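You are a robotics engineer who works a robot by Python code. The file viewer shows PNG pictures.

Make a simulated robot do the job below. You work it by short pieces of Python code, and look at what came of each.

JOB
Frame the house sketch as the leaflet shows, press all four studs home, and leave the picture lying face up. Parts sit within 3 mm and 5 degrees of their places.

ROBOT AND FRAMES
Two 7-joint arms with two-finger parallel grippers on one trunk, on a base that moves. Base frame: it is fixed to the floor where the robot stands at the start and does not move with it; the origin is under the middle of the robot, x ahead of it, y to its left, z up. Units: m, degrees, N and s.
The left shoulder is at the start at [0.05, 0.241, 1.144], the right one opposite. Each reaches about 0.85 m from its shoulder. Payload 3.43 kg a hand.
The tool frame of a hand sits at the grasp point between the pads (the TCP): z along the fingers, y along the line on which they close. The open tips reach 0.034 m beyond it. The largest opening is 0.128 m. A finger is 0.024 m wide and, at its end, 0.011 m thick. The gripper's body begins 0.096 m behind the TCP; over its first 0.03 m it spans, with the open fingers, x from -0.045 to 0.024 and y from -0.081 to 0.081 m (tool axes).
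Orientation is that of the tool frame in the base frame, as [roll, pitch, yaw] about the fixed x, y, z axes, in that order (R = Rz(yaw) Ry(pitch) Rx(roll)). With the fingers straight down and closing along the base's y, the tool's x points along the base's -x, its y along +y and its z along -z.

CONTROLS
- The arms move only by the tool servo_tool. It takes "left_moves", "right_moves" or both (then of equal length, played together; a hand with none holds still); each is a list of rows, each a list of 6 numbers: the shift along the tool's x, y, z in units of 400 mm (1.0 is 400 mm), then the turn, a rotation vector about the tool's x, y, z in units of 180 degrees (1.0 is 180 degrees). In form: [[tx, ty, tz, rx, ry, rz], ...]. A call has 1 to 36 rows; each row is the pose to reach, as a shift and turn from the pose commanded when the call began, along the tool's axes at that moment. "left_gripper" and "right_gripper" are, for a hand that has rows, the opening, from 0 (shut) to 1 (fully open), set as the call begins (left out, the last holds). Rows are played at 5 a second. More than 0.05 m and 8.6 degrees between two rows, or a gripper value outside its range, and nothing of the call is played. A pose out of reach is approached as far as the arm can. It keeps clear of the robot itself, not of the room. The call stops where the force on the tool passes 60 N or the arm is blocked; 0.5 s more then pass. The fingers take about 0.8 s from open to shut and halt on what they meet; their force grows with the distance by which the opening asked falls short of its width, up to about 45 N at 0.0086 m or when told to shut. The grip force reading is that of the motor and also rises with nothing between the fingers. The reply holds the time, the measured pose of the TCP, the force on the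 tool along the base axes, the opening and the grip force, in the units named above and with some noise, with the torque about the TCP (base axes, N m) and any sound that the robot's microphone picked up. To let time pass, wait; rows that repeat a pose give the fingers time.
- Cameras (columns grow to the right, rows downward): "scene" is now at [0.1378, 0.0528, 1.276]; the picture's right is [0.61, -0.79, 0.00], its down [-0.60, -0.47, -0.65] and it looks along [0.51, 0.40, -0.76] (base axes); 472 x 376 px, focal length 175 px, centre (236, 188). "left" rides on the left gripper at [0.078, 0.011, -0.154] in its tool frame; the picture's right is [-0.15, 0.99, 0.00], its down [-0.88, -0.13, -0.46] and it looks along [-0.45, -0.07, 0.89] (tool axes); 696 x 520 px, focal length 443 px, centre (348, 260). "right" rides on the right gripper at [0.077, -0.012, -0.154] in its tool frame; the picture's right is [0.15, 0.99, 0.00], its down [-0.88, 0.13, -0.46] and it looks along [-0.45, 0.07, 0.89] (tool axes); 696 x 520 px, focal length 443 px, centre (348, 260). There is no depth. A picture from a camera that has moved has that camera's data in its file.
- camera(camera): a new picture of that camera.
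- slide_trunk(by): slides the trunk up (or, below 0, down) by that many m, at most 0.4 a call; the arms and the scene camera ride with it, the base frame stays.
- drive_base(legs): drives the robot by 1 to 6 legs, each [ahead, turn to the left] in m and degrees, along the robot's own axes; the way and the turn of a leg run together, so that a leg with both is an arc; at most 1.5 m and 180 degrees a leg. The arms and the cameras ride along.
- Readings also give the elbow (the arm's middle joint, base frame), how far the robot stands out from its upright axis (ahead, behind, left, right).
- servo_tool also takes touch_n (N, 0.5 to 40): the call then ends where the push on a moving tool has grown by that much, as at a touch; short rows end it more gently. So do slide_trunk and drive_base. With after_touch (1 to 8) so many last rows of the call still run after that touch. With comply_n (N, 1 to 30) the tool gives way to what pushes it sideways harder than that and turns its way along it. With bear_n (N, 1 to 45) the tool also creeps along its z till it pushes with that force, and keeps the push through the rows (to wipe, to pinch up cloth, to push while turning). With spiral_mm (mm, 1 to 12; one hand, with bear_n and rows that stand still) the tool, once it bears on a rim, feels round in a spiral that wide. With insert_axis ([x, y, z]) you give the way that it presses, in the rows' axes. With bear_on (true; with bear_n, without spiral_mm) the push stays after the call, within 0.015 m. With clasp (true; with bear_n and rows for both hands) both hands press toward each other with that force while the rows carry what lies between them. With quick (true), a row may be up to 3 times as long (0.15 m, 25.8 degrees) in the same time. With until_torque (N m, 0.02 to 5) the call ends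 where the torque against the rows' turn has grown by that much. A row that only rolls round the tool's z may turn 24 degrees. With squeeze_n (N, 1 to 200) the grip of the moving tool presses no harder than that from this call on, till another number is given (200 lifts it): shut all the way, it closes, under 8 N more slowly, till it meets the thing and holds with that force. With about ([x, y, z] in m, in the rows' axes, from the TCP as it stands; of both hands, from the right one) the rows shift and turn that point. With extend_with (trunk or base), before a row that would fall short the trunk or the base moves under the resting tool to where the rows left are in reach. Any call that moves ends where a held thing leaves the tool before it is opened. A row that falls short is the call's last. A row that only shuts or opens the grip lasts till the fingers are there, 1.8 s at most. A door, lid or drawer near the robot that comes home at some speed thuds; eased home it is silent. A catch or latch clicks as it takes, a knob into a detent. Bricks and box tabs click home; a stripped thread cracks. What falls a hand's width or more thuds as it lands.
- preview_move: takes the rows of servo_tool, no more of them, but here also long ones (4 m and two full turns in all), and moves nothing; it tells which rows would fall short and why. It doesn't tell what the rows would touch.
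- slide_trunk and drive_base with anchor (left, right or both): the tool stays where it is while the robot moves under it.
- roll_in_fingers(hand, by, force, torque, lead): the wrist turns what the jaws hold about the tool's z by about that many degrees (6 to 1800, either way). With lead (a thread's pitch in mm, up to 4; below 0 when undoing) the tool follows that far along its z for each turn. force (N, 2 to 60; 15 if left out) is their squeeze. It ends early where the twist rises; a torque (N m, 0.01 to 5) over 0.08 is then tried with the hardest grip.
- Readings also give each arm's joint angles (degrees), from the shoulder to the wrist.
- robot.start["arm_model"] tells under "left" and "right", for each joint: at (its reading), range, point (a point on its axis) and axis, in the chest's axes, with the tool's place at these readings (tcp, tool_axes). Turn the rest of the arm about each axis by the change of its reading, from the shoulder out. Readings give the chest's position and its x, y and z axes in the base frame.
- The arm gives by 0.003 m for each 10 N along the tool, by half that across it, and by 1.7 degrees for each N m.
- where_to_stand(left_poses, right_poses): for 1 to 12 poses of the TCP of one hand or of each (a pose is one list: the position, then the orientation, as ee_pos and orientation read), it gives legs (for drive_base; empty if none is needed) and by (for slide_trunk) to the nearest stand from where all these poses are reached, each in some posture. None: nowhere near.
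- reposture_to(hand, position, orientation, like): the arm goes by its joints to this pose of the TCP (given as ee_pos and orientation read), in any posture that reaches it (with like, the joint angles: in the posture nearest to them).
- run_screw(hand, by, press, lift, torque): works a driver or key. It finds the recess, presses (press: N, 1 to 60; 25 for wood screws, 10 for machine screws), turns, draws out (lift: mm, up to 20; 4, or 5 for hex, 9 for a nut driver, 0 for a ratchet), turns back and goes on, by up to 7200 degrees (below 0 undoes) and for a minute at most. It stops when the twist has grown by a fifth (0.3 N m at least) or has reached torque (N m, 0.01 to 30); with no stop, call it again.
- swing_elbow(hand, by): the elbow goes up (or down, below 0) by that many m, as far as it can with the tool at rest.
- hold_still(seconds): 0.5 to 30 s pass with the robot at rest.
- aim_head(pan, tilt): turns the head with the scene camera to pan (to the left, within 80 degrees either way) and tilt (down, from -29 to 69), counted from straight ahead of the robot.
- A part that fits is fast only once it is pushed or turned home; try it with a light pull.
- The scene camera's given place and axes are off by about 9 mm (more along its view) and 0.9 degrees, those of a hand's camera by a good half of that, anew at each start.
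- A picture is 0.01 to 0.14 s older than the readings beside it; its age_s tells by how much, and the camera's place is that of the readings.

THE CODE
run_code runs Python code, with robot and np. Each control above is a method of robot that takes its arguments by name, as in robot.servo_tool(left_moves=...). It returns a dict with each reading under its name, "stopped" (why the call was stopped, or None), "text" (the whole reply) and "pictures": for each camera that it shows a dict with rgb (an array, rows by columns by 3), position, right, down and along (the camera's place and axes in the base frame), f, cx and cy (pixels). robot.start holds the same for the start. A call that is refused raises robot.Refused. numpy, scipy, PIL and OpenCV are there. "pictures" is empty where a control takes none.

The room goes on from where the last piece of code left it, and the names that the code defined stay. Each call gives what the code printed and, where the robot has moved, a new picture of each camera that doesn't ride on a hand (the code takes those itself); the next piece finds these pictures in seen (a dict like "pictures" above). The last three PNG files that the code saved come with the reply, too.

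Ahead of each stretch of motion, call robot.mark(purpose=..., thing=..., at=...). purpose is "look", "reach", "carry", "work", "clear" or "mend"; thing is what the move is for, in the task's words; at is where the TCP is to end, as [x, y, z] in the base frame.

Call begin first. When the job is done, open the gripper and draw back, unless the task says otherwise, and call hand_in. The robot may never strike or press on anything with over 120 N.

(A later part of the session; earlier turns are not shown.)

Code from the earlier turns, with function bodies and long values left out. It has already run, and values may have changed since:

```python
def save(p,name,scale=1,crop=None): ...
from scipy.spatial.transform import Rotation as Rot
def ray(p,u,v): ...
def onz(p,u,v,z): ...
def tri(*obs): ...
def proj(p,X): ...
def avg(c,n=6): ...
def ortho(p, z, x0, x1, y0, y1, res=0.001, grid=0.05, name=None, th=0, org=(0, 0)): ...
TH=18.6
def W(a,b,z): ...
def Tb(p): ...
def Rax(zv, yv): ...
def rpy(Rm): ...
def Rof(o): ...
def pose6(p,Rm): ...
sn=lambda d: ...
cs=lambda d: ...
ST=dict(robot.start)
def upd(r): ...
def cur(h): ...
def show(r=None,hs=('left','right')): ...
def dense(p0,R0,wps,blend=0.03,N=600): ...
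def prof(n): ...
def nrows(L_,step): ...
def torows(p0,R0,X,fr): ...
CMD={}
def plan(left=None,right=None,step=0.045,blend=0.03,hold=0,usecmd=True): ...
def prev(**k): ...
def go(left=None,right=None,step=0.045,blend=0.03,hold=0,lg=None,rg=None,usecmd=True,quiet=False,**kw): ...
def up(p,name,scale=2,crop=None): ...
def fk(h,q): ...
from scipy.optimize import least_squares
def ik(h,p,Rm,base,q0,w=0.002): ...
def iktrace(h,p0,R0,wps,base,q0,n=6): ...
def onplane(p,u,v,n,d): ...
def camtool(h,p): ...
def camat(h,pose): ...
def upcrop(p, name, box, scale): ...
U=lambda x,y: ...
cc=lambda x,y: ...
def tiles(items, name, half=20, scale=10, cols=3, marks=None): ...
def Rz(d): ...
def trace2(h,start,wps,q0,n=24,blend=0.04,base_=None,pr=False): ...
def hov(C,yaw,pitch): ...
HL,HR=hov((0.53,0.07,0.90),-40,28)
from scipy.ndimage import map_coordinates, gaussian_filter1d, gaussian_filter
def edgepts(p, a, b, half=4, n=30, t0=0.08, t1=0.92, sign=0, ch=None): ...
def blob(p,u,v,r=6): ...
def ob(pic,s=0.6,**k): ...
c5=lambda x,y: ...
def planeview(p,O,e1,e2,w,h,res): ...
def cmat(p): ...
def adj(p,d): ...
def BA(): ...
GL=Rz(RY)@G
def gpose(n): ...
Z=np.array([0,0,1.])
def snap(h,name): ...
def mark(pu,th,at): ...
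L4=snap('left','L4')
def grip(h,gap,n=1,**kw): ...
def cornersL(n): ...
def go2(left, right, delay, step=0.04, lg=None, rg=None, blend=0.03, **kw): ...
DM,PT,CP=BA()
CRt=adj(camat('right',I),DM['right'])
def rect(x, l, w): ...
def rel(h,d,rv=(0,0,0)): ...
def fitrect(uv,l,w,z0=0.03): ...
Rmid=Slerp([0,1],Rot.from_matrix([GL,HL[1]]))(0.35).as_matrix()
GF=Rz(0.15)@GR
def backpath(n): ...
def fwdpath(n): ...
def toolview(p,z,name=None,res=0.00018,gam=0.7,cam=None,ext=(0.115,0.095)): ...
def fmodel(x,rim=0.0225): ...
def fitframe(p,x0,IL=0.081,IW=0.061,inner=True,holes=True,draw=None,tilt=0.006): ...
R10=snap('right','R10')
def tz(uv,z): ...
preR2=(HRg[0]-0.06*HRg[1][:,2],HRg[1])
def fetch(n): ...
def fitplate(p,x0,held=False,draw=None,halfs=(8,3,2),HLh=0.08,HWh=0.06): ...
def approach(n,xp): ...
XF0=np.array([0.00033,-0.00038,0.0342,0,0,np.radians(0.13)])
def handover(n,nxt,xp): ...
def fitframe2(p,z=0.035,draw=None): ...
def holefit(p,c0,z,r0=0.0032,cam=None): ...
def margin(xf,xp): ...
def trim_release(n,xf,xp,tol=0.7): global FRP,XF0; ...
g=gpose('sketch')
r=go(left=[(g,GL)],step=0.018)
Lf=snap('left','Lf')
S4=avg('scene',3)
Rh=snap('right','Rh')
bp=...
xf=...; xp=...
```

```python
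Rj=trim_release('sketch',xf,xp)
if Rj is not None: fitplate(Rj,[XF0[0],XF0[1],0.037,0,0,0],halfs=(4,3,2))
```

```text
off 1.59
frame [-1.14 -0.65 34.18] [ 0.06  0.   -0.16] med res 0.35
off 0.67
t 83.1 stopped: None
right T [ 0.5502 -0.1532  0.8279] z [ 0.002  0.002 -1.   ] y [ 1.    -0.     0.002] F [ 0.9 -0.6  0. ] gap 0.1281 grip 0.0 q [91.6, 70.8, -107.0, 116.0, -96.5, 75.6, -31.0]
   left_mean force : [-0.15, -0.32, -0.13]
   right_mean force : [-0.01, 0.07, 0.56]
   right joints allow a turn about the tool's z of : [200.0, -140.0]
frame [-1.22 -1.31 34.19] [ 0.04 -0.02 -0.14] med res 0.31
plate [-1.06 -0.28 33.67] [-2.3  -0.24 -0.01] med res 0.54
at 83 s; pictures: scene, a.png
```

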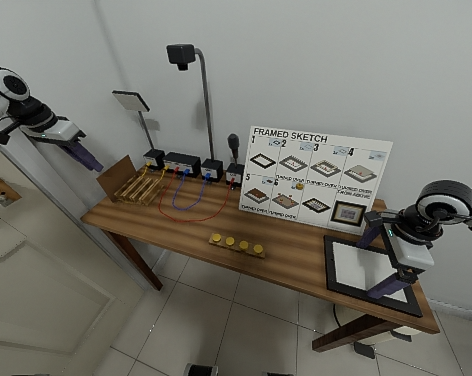

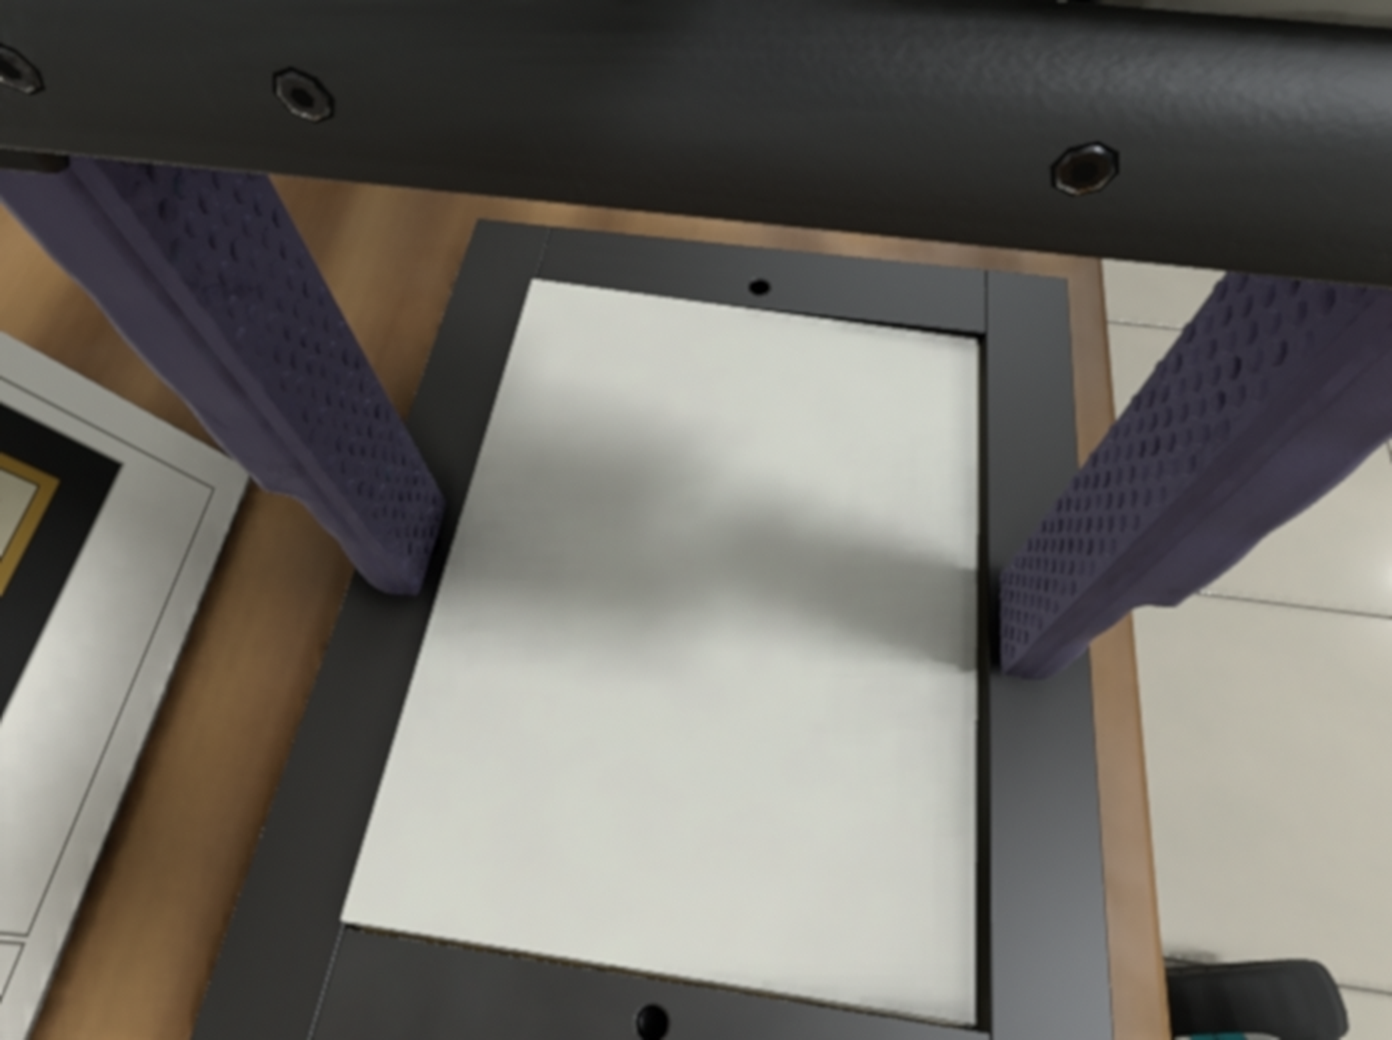

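```python
zt=fitframe2(R10,0.033)[2]
p=snap('right','Rj2');xf=fitframe2(p);xq,e=fitplate(p,[-0.001,-0.0003,0.0337,-0.04,0,0],halfs=(4,3,2))
if xq[3]<-0.02:
    tg=rel('right',[0,xf[1]+0.0002,xf[2]-zt+0.0001]);mark('mend','sketch',tg[0])
    go(right=[tg],step=0.004,hold=1)
    grip('right',0.1198)
    Rk=snap('right','Rk');xf=fitframe2(Rk,0.033);xq,e=fitplate(Rk,[xf[0],xf[1],0.035,0,0,0],halfs=(4,3,2));up(Rk,'a.png',2)
```

```text
frame [ 0.86 -1.85 34.13] [ 0.03 -0.01  0.06] med res 0.32
frame [-1.22 -1.3  34.2 ] [ 0.06 -0.02 -0.14] med res 0.3
plate [-1.04 -0.27 33.61] [-2.33 -0.2  -0.01] med res 0.52
right rows 2 err mm [2.4 1.5 0.3] deg 0.2
t 83.6 stopped: None
right T [ 0.55   -0.1531  0.828 ] z [ 0.002  0.003 -1.   ] y [ 1.    -0.     0.002] F [ 1.4 -0.   1.6] gap 0.1277 grip 0.1 q [91.5, 70.9, -107.0, 116.1, -96.6, 75.6, -31.0]
   right joints allow a turn about the tool's z of : [200.0, -140.0]
t 84.4 stopped: None
right T [ 0.5487 -0.1554  0.8271] z [-0.     0.002 -1.   ] y [ 1. -0. -0.] F [ 0.5 -0.2  3.4] gap 0.1196 grip 0.1 q [91.5, 70.9, -107.0, 116.1, -96.5, 75.7, -30.9]
   left_mean force : [0.06, 0.18, -0.04]
   right_mean force : [0.5, 0.14, 2.93]
   right joints allow a turn about the tool's z of : [200.0, -140.0]
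frame [-1.41 -0.24 34.11] [ 0.01 -0.01 -0.13] med res 0.3
plate [-1.31 -0.2  37.5 ] [ 0.27 -1.1   0.19] med res 0.4
at 84 s; pictures: scene, a.png
```

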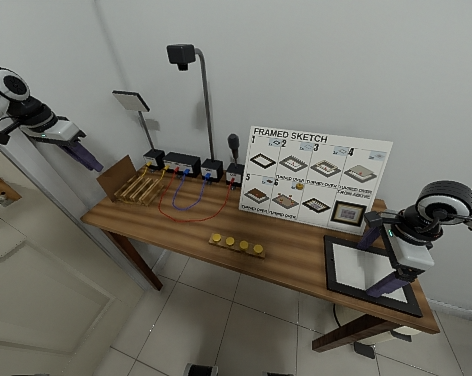

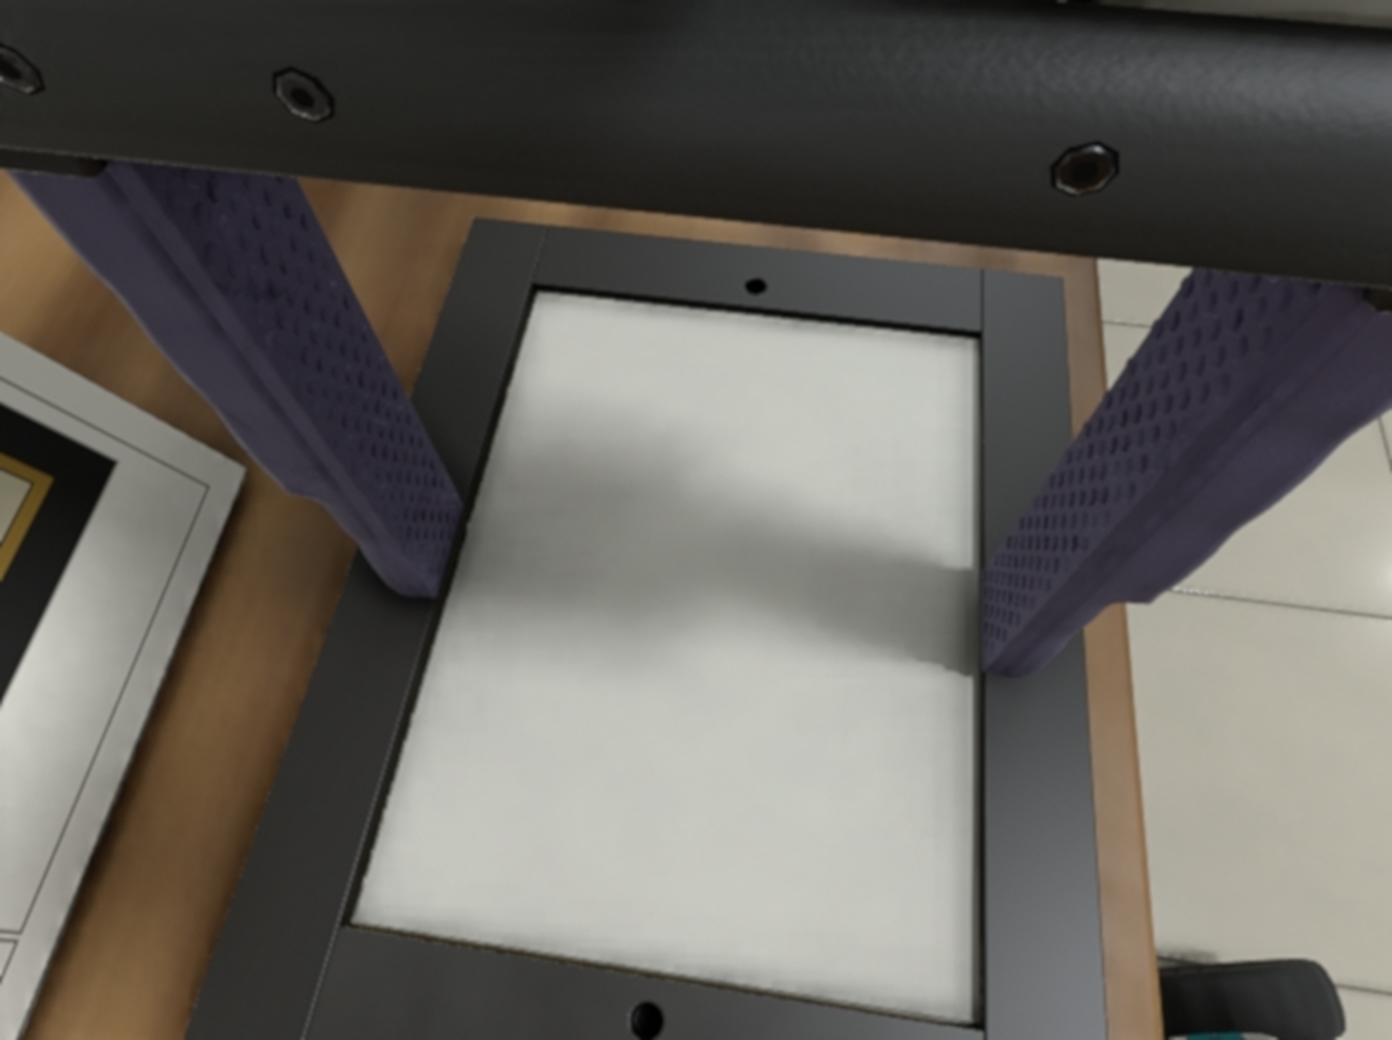

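```python
FRP=(CMD['right'][0]+0.0008*Z,CMD['right'][1]);XF0=xf.copy()
def fwdpath(n): return [(gpose(n)+0.09*Z,GL),(W(0.53,0.49,1.03),Rmid),HL]
g=gpose('backing');mark('reach','backing',g)
r=go(left=[(g,GL)],right=[(FRP[0]+0.04*Z,FRP[1])],step=0.018)
Ll=snap('left','Ll');up(Ll,'c.png',1);Rl=snap('right','Rl');upcrop(Rl,'a.png',(250,260,1100,1040),3)
if r['stopped'] is None and np.linalg.norm(ST['left_wrist_force'])<3 and 'every row' in prev(left=fwdpath('backing'),step=0.04)['text']:
    grip('left',0)
    if 0.0005<ST['left_finger_gap']<0.004:
        mark('carry','backing',HL[0])
        go2(fwdpath('backing'),[(W(0.55,-0.135,0.90),GF),preR2],True,rg=0.128)
        Lm=snap('left','Lm');Rm1=snap('right','Rm');xp,e=fitplate(Rm1,[0.001,0,0.083,0,0,0],draw='b.png')
```

```text
left rows 4 err mm [-0.3 -2.   2. ] deg 0.49
right rows 4 err mm [-0.  -0.2  0.3] deg 0.14
t 85.6 stopped: None
left T [0.5502 0.7137 0.9214] z [ 0.265  0.014 -0.964] y [-0.065  0.998 -0.003] F [0.2 0.9 0.2] gap 0.0192 grip 0.0 q [70.6, 56.0, -52.2, 58.6, 72.8, -87.1, -12.3]
right T [ 0.5476 -0.1549  0.8688] z [-0.     0.002 -1.   ] y [ 1. -0. -0.] F [ 0.4 -0.1  0. ] gap 0.1196 grip 0.1 q [95.3, 72.4, -103.4, 118.0, -92.5, 81.7, -31.3]
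   left joints allow a turn about the tool's z of : [160.0, -190.0]
   right joints allow a turn about the tool's z of : [200.0, -140.0]
{'left_moves': 26}
every row is in reach
t 87.1 stopped: None
left T [0.5514 0.7153 0.9226] z [ 0.26   0.019 -0.965] y [-0.071  0.997  0.   ] F [ 0.7  1.5 -0.1] gap 0.0015 grip 45.0 q [72.3, 56.3, -55.3, 58.2, 74.2, -86.5, -11.8]
   left_mean force : [-0.38, -0.02, -0.07]
   right_mean force : [-0.06, -0.03, 0.1]
   left joints allow a turn about the tool's z of : [160.0, -190.0]
left 26 err [-0.3  0.7  3.5] 0.22
right 26 err [-1.6  1.1 -0. ] 0.36
t 92.7 stopped: None
left T [0.5228 0.1593 0.9442] z [ 0.509 -0.722 -0.468] y [ 0.27  -0.382  0.884] F [-0.3  2.  -1.5] gap 0.002 grip 27.6 q [58.7, 46.3, -72.4, 123.6, 61.9, -34.8, -81.9]
right T [0.5474 0.0354 0.9775] z [-0.261  0.386 -0.885] y [ 0.71  -0.544 -0.447] F [-0.5  0.2  1.2] gap 0.1274 grip 0.0 q [101.0, 50.3, -96.4, 100.6, -58.2, 77.6, 10.1]
   left joints allow a turn about the tool's z of : [240.0, -290.0]
   right joints allow a turn about the tool's z of : [180.0, -190.0]
plate [ 2.17 -1.45 81.43] [ 0.27 -0.41  0.46] med res 0.34
at 93 s; pictures: scene, c.png, a.png, b.png
```

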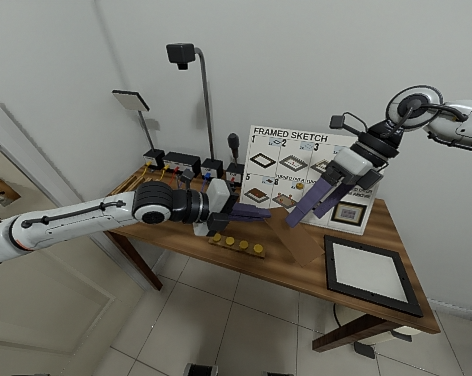

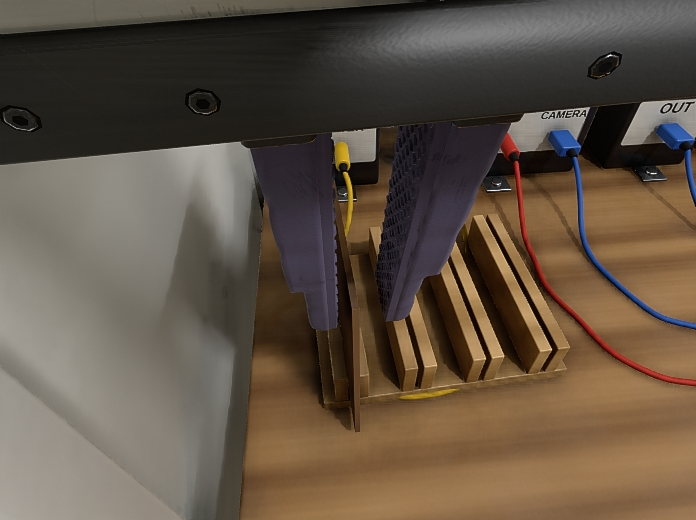

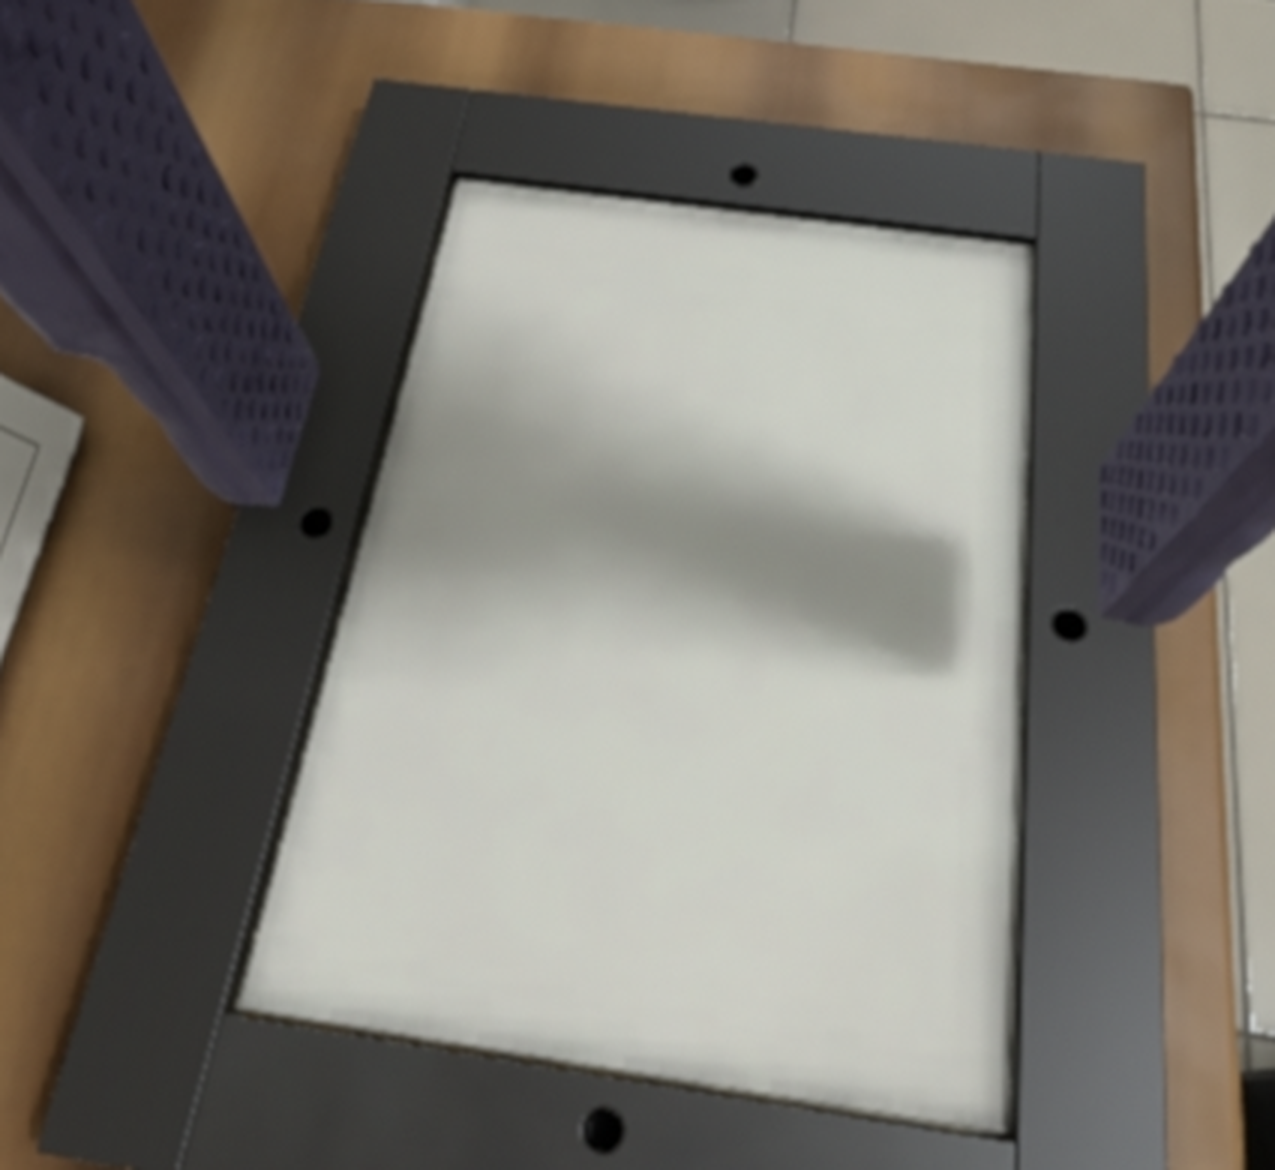

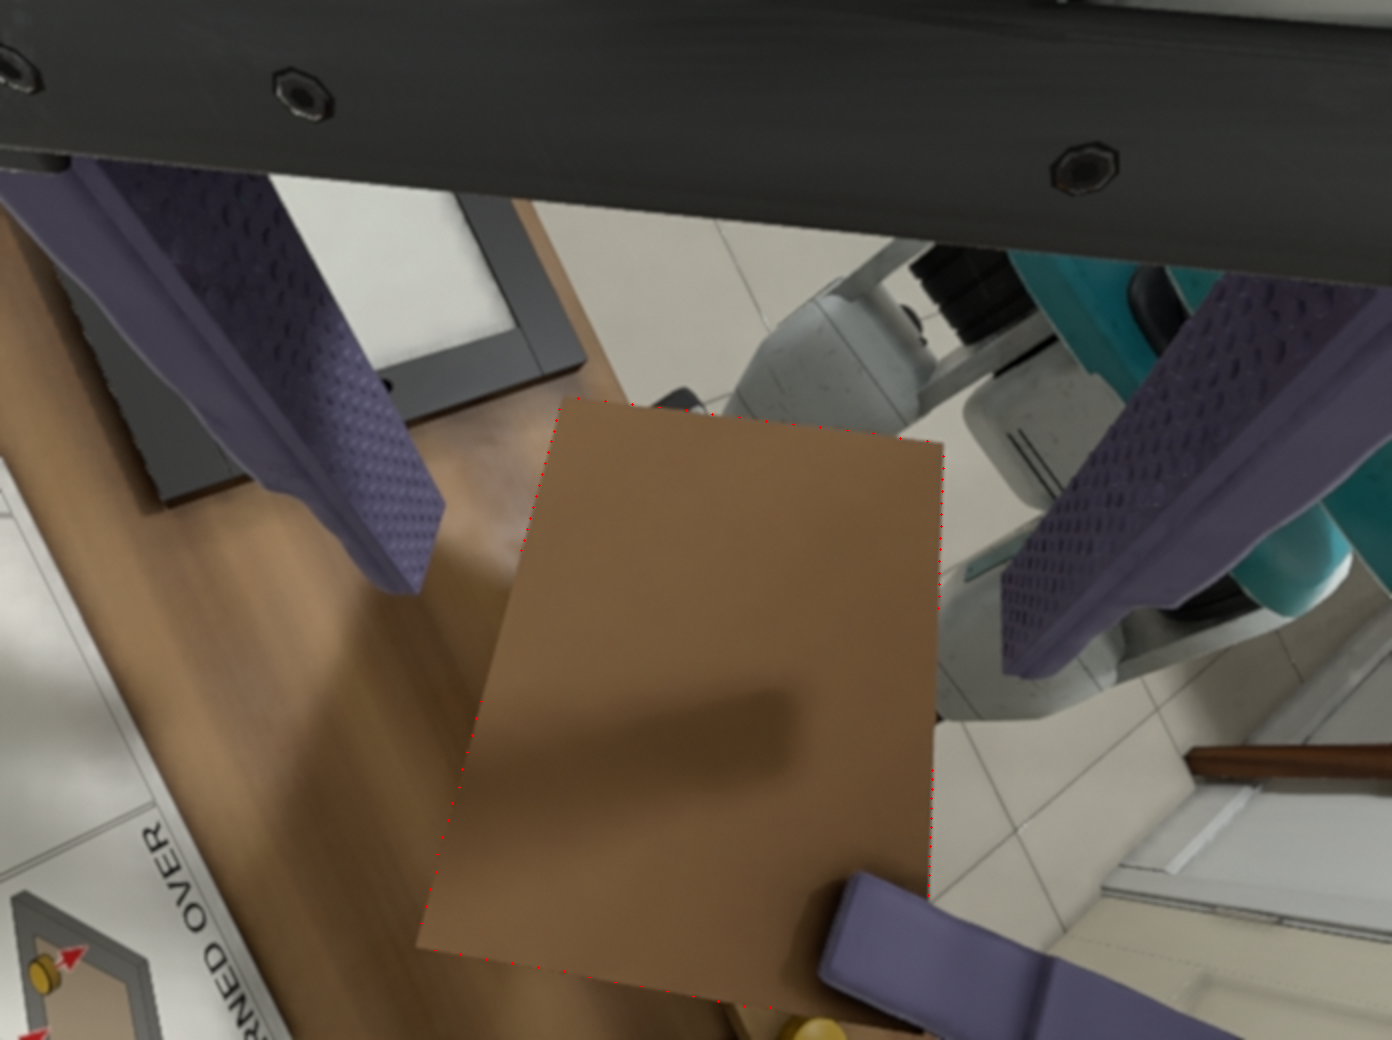

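```python
def approach(n,xp,dz=0.029):
    Rm=Rot.from_rotvec(xp[3:6]).as_matrix()
    tg=rel('right',xp[:3]-Rm@[0,0,dz],np.degrees(xp[3:6]))
    mark('reach',n,tg[0]);go(right=[tg],step=0.02)
approach('backing',xp)
Rn=snap('right','Rn');xp,e=fitplate(Rn,[0,0,0.029,0,0,0],draw='b.png')
park=[(HL[0]-0.05*HL[1][:,2],HL[1]),(W(0.52,0.50,1.03),Rmid)]
if e<0.8 and abs(xp[1])<0.0016 and 0.024<xp[2]<0.0302:
    xp=handover('backing',park,xp)
    Ro=snap('right','Ro');xp,e=fitplate(Ro,xp,halfs=(3,2));xf=fitframe2(Ro);up(Ro,'a.png',2);print(holefit(Ro,[xf[0]+0.088,xf[1]],xf[2]))
```

```text
right rows 4 err mm [0.  0.3 0.1] deg 0.61
t 93.9 stopped: None
right T [0.5357 0.0573 0.9323] z [-0.265  0.384 -0.885] y [ 0.705 -0.548 -0.449] F [-0.1  0.6  0. ] gap 0.1274 grip 0.1 q [96.2, 47.6, -98.3, 102.7, -62.2, 71.2, 12.4]
   right joints allow a turn about the tool's z of : [180.0, -190.0]
plate [-0.71  1.11 28.43] [ 0.04 -0.12  0.24] med res 0.25
t 95.1 stopped: None
right T [0.5364 0.0582 0.9307] z [-0.275  0.381 -0.883] y [ 0.702 -0.548 -0.456] F [ 1.1 -0.5  0.6] gap 0.1192 grip 16.6 q [96.1, 47.3, -98.3, 102.1, -61.9, 71.6, 12.3]
   left_mean force : [-0.54, 0.38, -0.24]
   right_mean force : [0.19, -0.08, 0.0]
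   right joints allow a turn about the tool's z of : [180.0, -190.0]
t 95.9 stopped: None
left T [0.5227 0.1592 0.9441] z [ 0.511 -0.722 -0.466] y [ 0.263 -0.385  0.885] F [ 0.2 -0.2  0.4] gap 0.0201 grip 0.0 q [58.4, 46.4, -72.4, 123.8, 61.2, -34.7, -81.8]
   left_mean force : [-0.28, 0.15, 0.0]
   right_mean force : [0.12, -0.37, 0.08]
   left joints allow a turn about the tool's z of : [240.0, -290.0]
plate [-0.51  0.01 28.51] [-0.11  0.14  0.03] med res 0.24
17 every row is in reach
t 99.7 stopped: None
left T [0.5187 0.5003 1.0318] z [ 0.616 -0.094 -0.782] y [0.555 0.756 0.347] F [ 0.3 -1.4  0.2] gap 0.0201 grip 0.0 q [68.0, 75.6, -50.8, 117.4, 81.4, -71.5, -15.1]
right T [ 0.5502 -0.1555  0.8299] z [-0.002  0.003 -1.   ] y [ 1.     0.002 -0.002] F [0.2 0.5 0. ] gap 0.1192 grip 16.9 q [93.0, 70.8, -108.6, 116.0, -96.0, 75.2, -31.2]
   left joints allow a turn about the tool's z of : [150.0, -180.0]
   right joints allow a turn about the tool's z of : [200.0, -140.0]
plate [-0.41 -0.08 27.96] [-0.2   0.23  0.05] med res 0.22
frame [-1.13 -0.61 35.88] [-0.05 -0.08 -0.03] med res 0.29
(array([ 0.0871, -0.0008]), np.float64(0.0029975005647298217))
at 100 s; pictures: scene, b.png, a.png
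```

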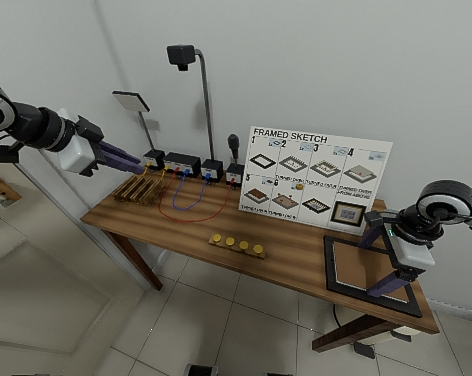

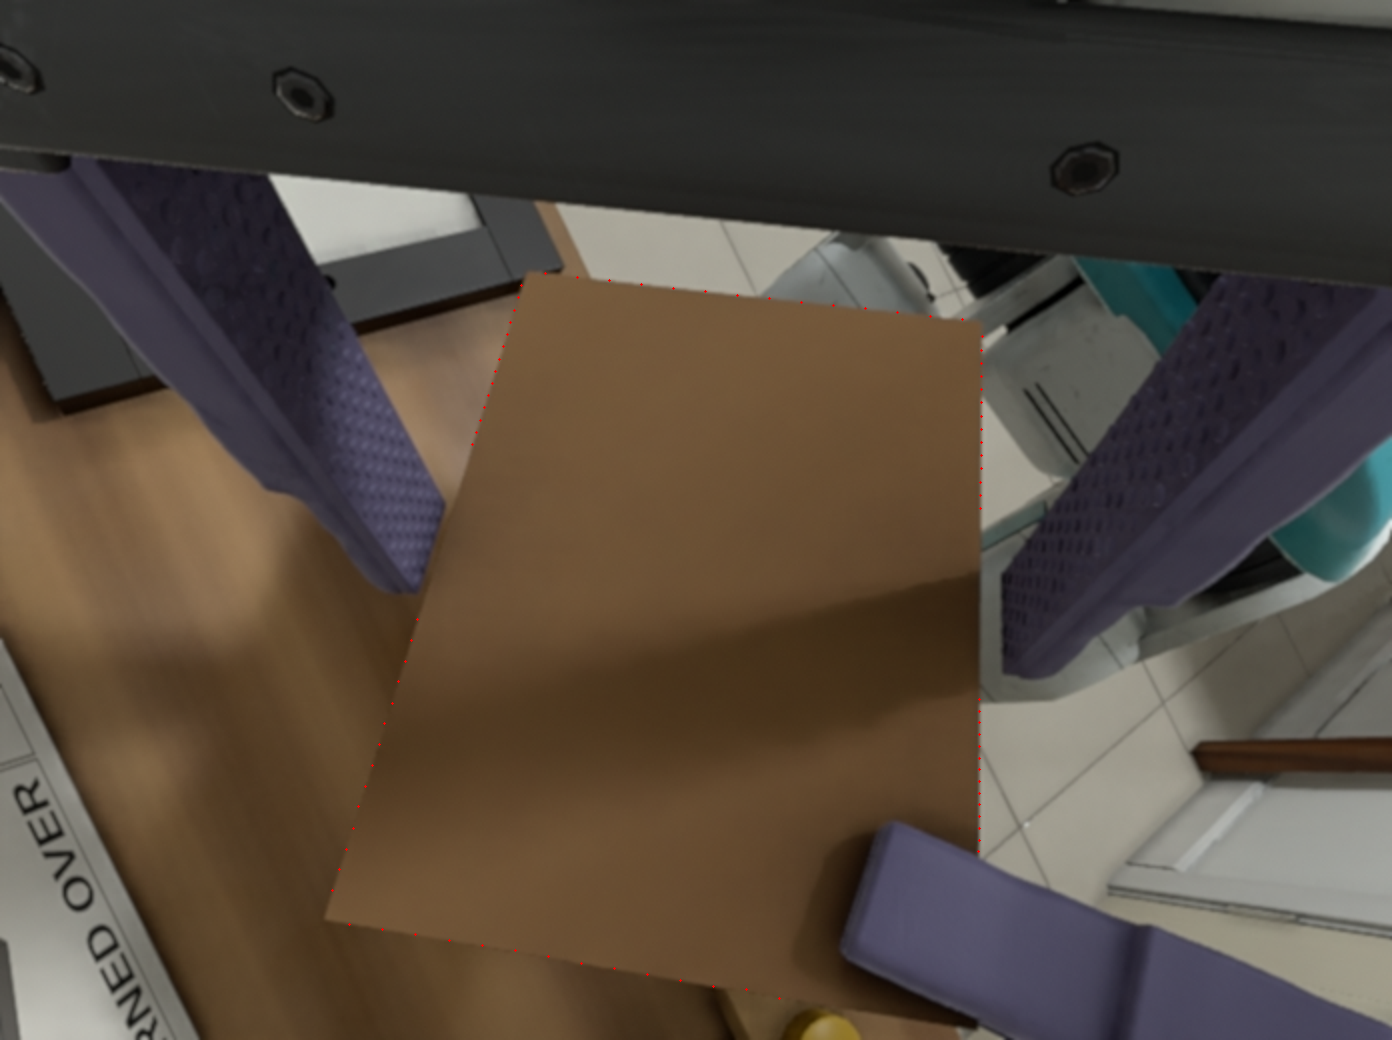

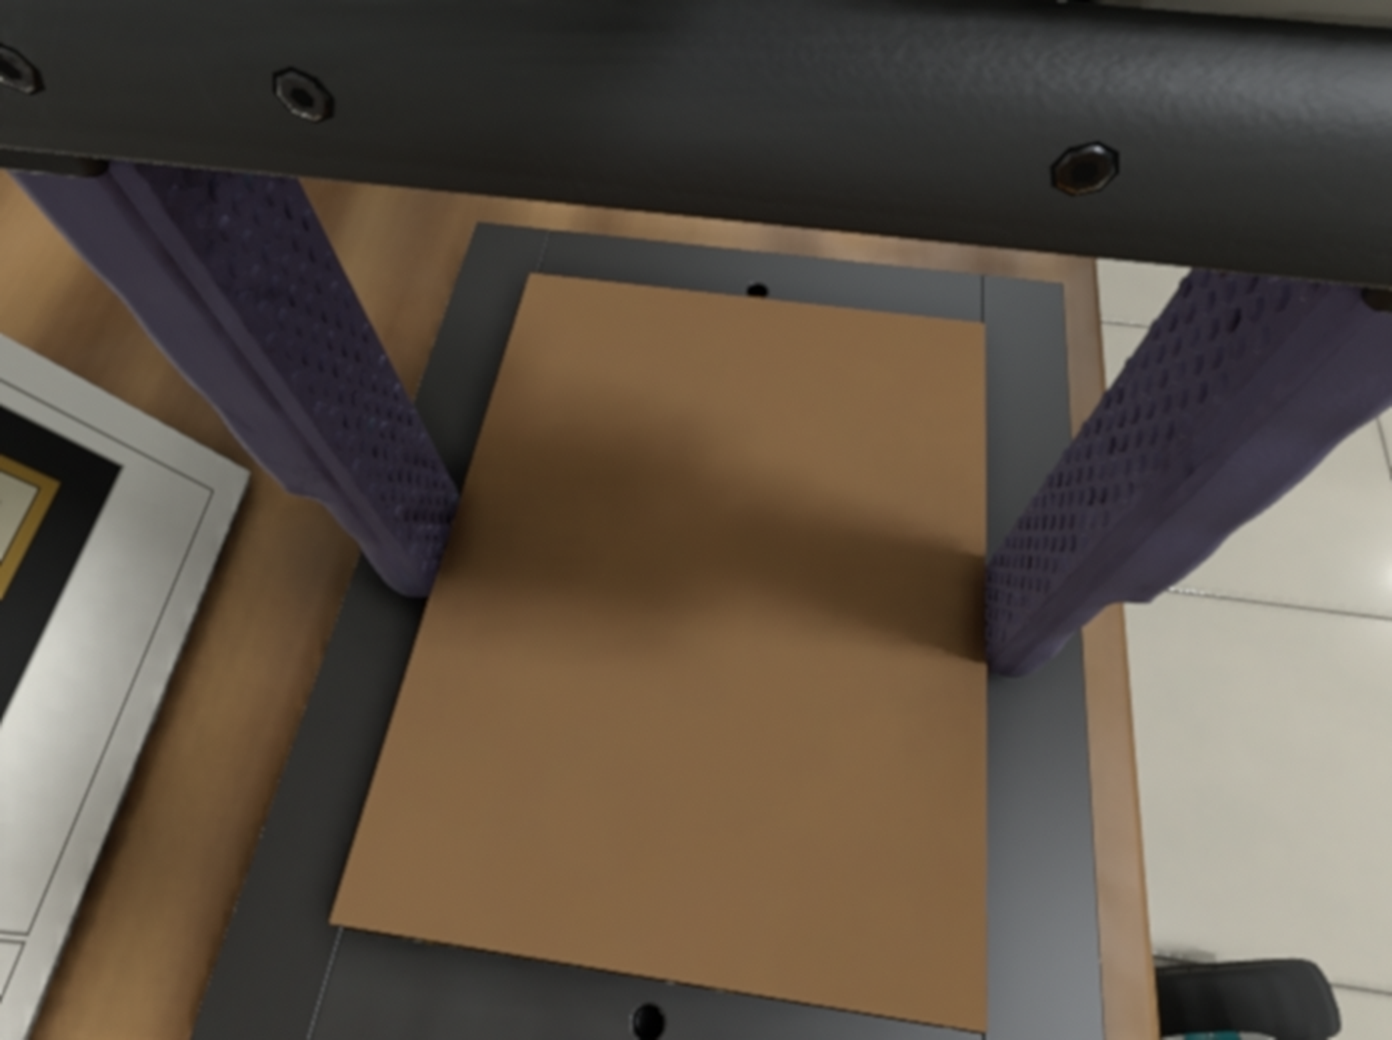

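```python
d=xf-xp
go(right=[rel('right',[0.9*d[0],0.9*d[1],0.0006])],step=0.004,hold=1)
p=snap('right','tb');xf=fitframe2(p);print(margin(xf,xp))
if margin(xf,xp)<0.6:
    mark('clear','backing',CMD['right'][0]);grip('right',0.128)
    Rp_=snap('right','Rp');xf=fitframe2(Rp_);xq,e=fitplate(Rp_,[xf[0],xf[1],0.035,0,0,0],halfs=(4,3,2));up(Rp_,'a.png',2)
```

```text
right rows 2 err mm [0.8 0.  1.5] deg 0.24
t 100.2 stopped: None
right T [ 0.5477 -0.1562  0.8304] z [-0.002  0.003 -1.   ] y [ 1.     0.002 -0.002] F [-0.2  0.3 -0.5] gap 0.1192 grip 16.7 q [93.0, 71.0, -108.6, 116.2, -96.1, 75.2, -31.1]
   right joints allow a turn about the tool's z of : [200.0, -140.0]
frame [-0.89  0.28 35.82] [-0.03 -0.1  -0.03] med res 0.34
0.5732915540912324
t 101.0 stopped: None
right T [ 0.5476 -0.1561  0.8303] z [-0.002  0.003 -1.   ] y [ 1.     0.002 -0.002] F [-0.5  0.2  0. ] gap 0.1283 grip 0.0 q [92.9, 71.0, -108.6, 116.2, -96.0, 75.2, -31.1]
   left_mean force : [0.22, -0.11, 0.25]
   right_mean force : [0.16, 0.11, -0.55]
   right joints allow a turn about the tool's z of : [200.0, -140.0]
frame [-0.91  0.37 35.69] [-0.03 -0.08 -0.03] med res 0.35
plate [-0.5  -0.02 35.47] [-0.33 -0.21 -0.  ] med res 0.1
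at 101 s; pictures: scene, a.png
```

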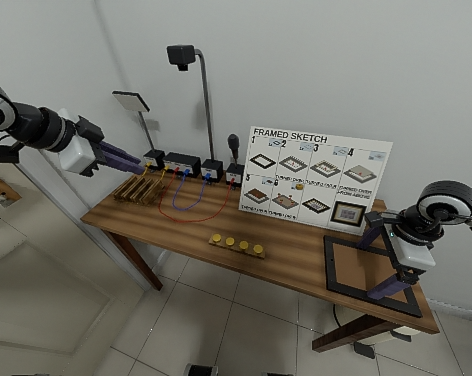

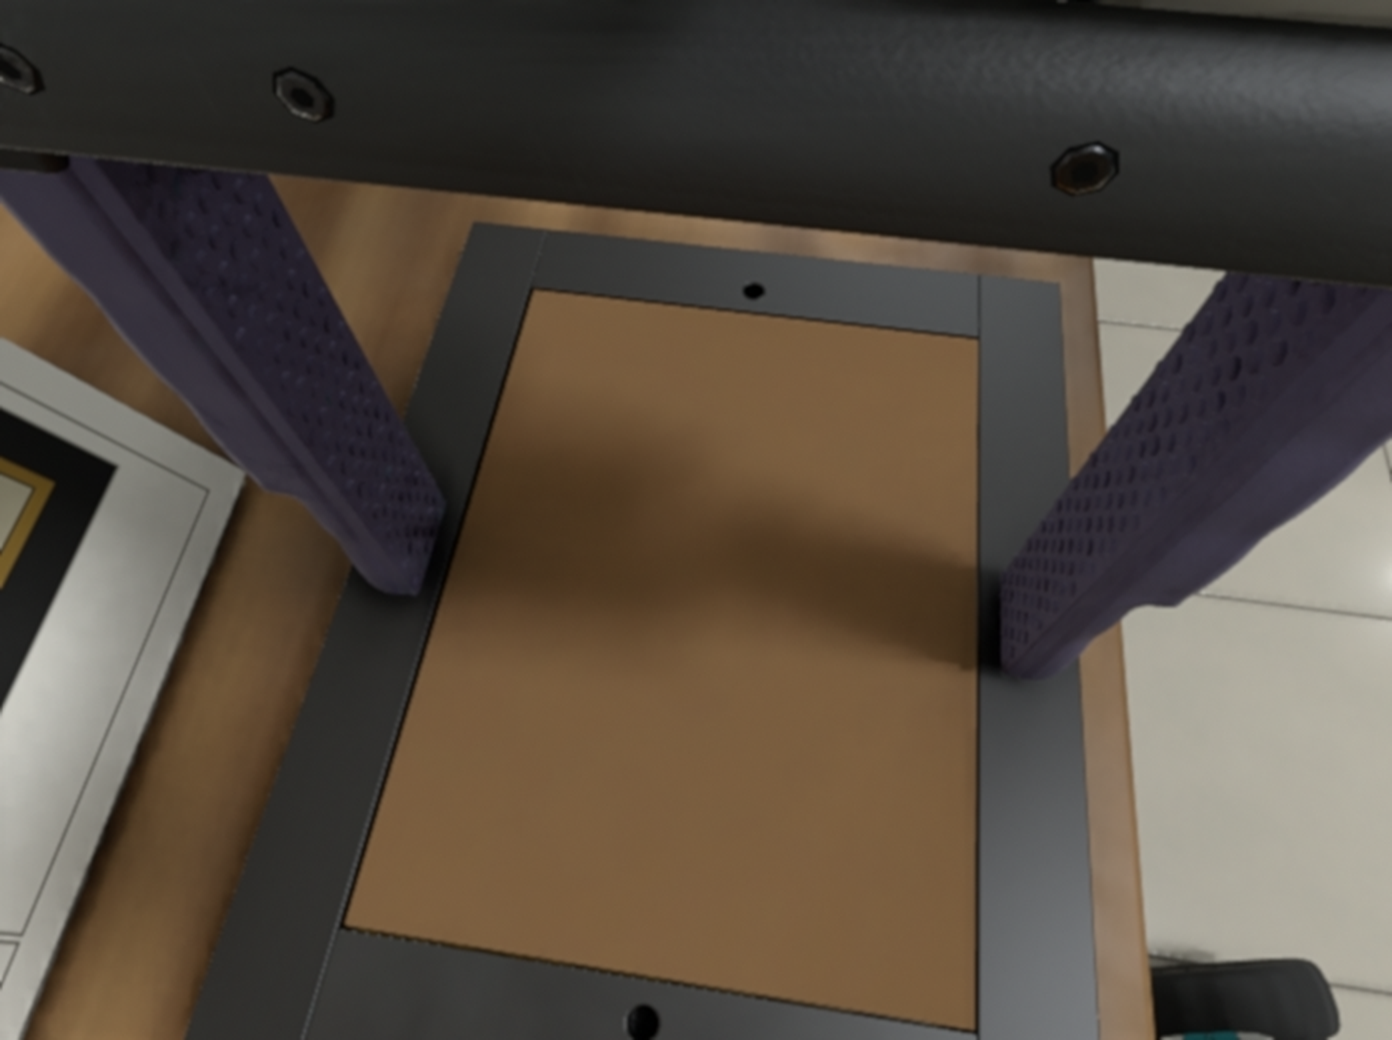

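```python
FC=CMD['right'][0]+CMD['right'][1]@xf[:3];FR_=CMD['right'][1]@Rot.from_rotvec([0,0,xf[5]]).as_matrix();print(Tb(FC),Tb(FR_[:,0]))
def circ(p,c,r,n=24): return [proj(p,c+r*np.array([np.cos(a),np.sin(a),0])) for a in np.linspace(0,2*np.pi,n,endpoint=False)]
p=CP['L5']
its=[]
for s_ in('s1','s2'):
    c=PT[s_];its.append((p,*(proj(p,c)+[-5,0]),circ(p,c,0.014)+circ(p,c-0.012*Z,0.014)))
tiles(its,'a.png',45,7,2)
tiles([(CP['R3'],*U(105,820)),(CP['L1'],*U(657,640))],'b.png',30,10,2)
print([Tb(onz(p,*U(*x),z)) for x in[(1078,486),(1062,590)] for z in(0.79,0.792)])
```

```text
[ 0.5473 -0.157   0.7932] [-0.0057  1.      0.0017]
[array([0.4963, 0.1149, 0.79  ]), array([0.4964, 0.1165, 0.792 ]), array([0.5291, 0.1161, 0.79  ]), array([0.5289, 0.1177, 0.792 ])]
at 101 s; pictures: a.png, b.png
```

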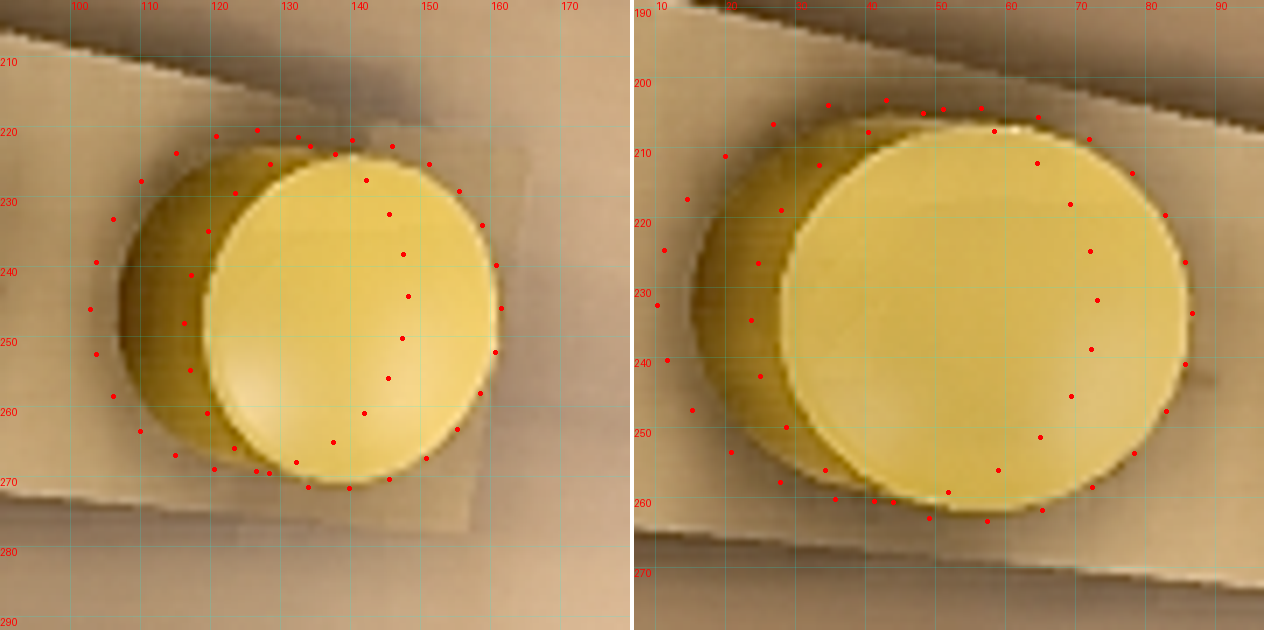

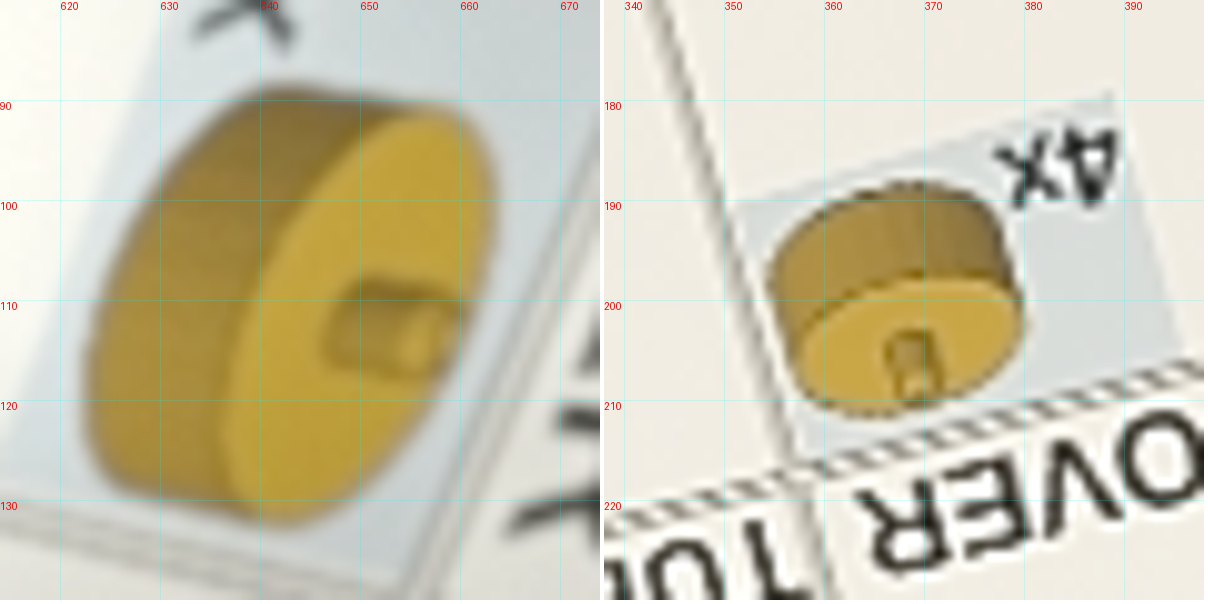

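```python
def occluded(X,gap,stud=None,mg=0.003):
    o=CRt['position'];uv=proj(CRt,X)
    if not(6<uv[0]<690 and 6<uv[1]<375+(uv[0])*0.093): return True
    t=np.linspace(0.25,1,120)[:,None];Q=o+(np.array(X)-o)*t;ay=np.abs(Q[:,1])
    th=np.where(Q[:,2]>-0.002,0.012,0.022)
    if np.any((np.abs(Q[:,0])<0.0125+mg)&(ay>gap/2-mg*0.4)&(ay<gap/2+th+mg)&(Q[:,2]<0.035)): return True
    for c in (stud or []):
        if np.any((np.hypot(Q[:,0]-c[0],Q[:,1]-c[1])<0.013+mg)&(Q[:,2]>c[2]-0.001)&(Q[:,2]<c[2]+0.012)): return True
    return False
def fitstud(p,c0,gap,r0=0.013,fixz=True,draw=None):
    img=p['rgb'].astype(float);yl=(img[...,0]+img[...,1])/2-0.8*img[...,2]
    c=np.array(c0,float);r=r0
    for half in(0.004,0.0015,0.001):
        pts=[]
        for a in np.radians(np.arange(0,360,6)):
            d=np.array([np.cos(a),np.sin(a),0])
            if occluded(c+r*d,gap,mg=0.001): continue
            rr=np.arange(r-half,r+half,0.00005);uv=np.array([proj(CRt,c+q*d) for q in rr])
            pr=map_coordinates(yl,[uv[:,1]-.5,uv[:,0]-.5],order=1);gr=gaussian_filter1d(pr,5,order=1,mode='nearest');pts.append(uv[np.argmin(gr)])
        Q=np.array([onz(CRt,*u,c[2])[:2] for u in pts])
        s=least_squares(lambda x:(np.linalg.norm(Q-x[:2],axis=1)-x[2])/0.0001,[c[0],c[1],r],loss='cauchy' if half<0.002 else 'soft_l1',x_scale=0.001);c[:2]=s.x[:2];r=s.x[2]
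    c2=CRt['position']+(c-CRt['position'])*r0/r
    print('stud',(c*1000).round(2),'r',round(r*1000,2),'by radius',(c2*1000).round(2),'n',len(pts),'res',np.median(np.abs(s.fun)).round(2))
    if draw: tiles([(p,*proj(CRt,c),pts)],draw,60,6,1)
    return c,c2
GS=FR_
SZ=0.8038
def topick(s_):
    t=PT[s_].copy();t[2]=SZ+0.034+0.012;p0=CMD['right'][0] if 'right' in CMD else cur('right')[0]
    a=p0.copy();a[2]=0.885;b=t.copy();b[2]=0.875;b+=W(0,-0.03,0)
    mark('reach','stud',t-0.021*Z);go(right=[(a,GS),(b,GS),(t,GS)],rg=0.042,step=0.04,blend=0.02)
topick('s1')
Rq=snap('right','Rq');c,c2=fitstud(Rq,[0,0,0.046],0.042,draw='b.png');up(Rq,'a.png',2)
```

```text
right rows 11 err mm [-1.   2.1 -0.1] deg 0.36
t 103.8 stopped: None
right T [0.5115 0.1426 0.8497] z [ 0.003 -0.002 -1.   ] y [1.    0.002 0.003] F [-0.5  0.2 -0.5] gap 0.08 grip 0.1 q [92.5, 18.5, -102.7, 99.3, -89.8, 78.0, 3.6]
   right joints allow a turn about the tool's z of : [170.0, -170.0]
stud [-0.47 -1.5  46.  ] r 13.19 by radius [ 0.65 -1.62 43.21] n 60 res 0.49
at 105 s; pictures: scene, b.png, a.png
```

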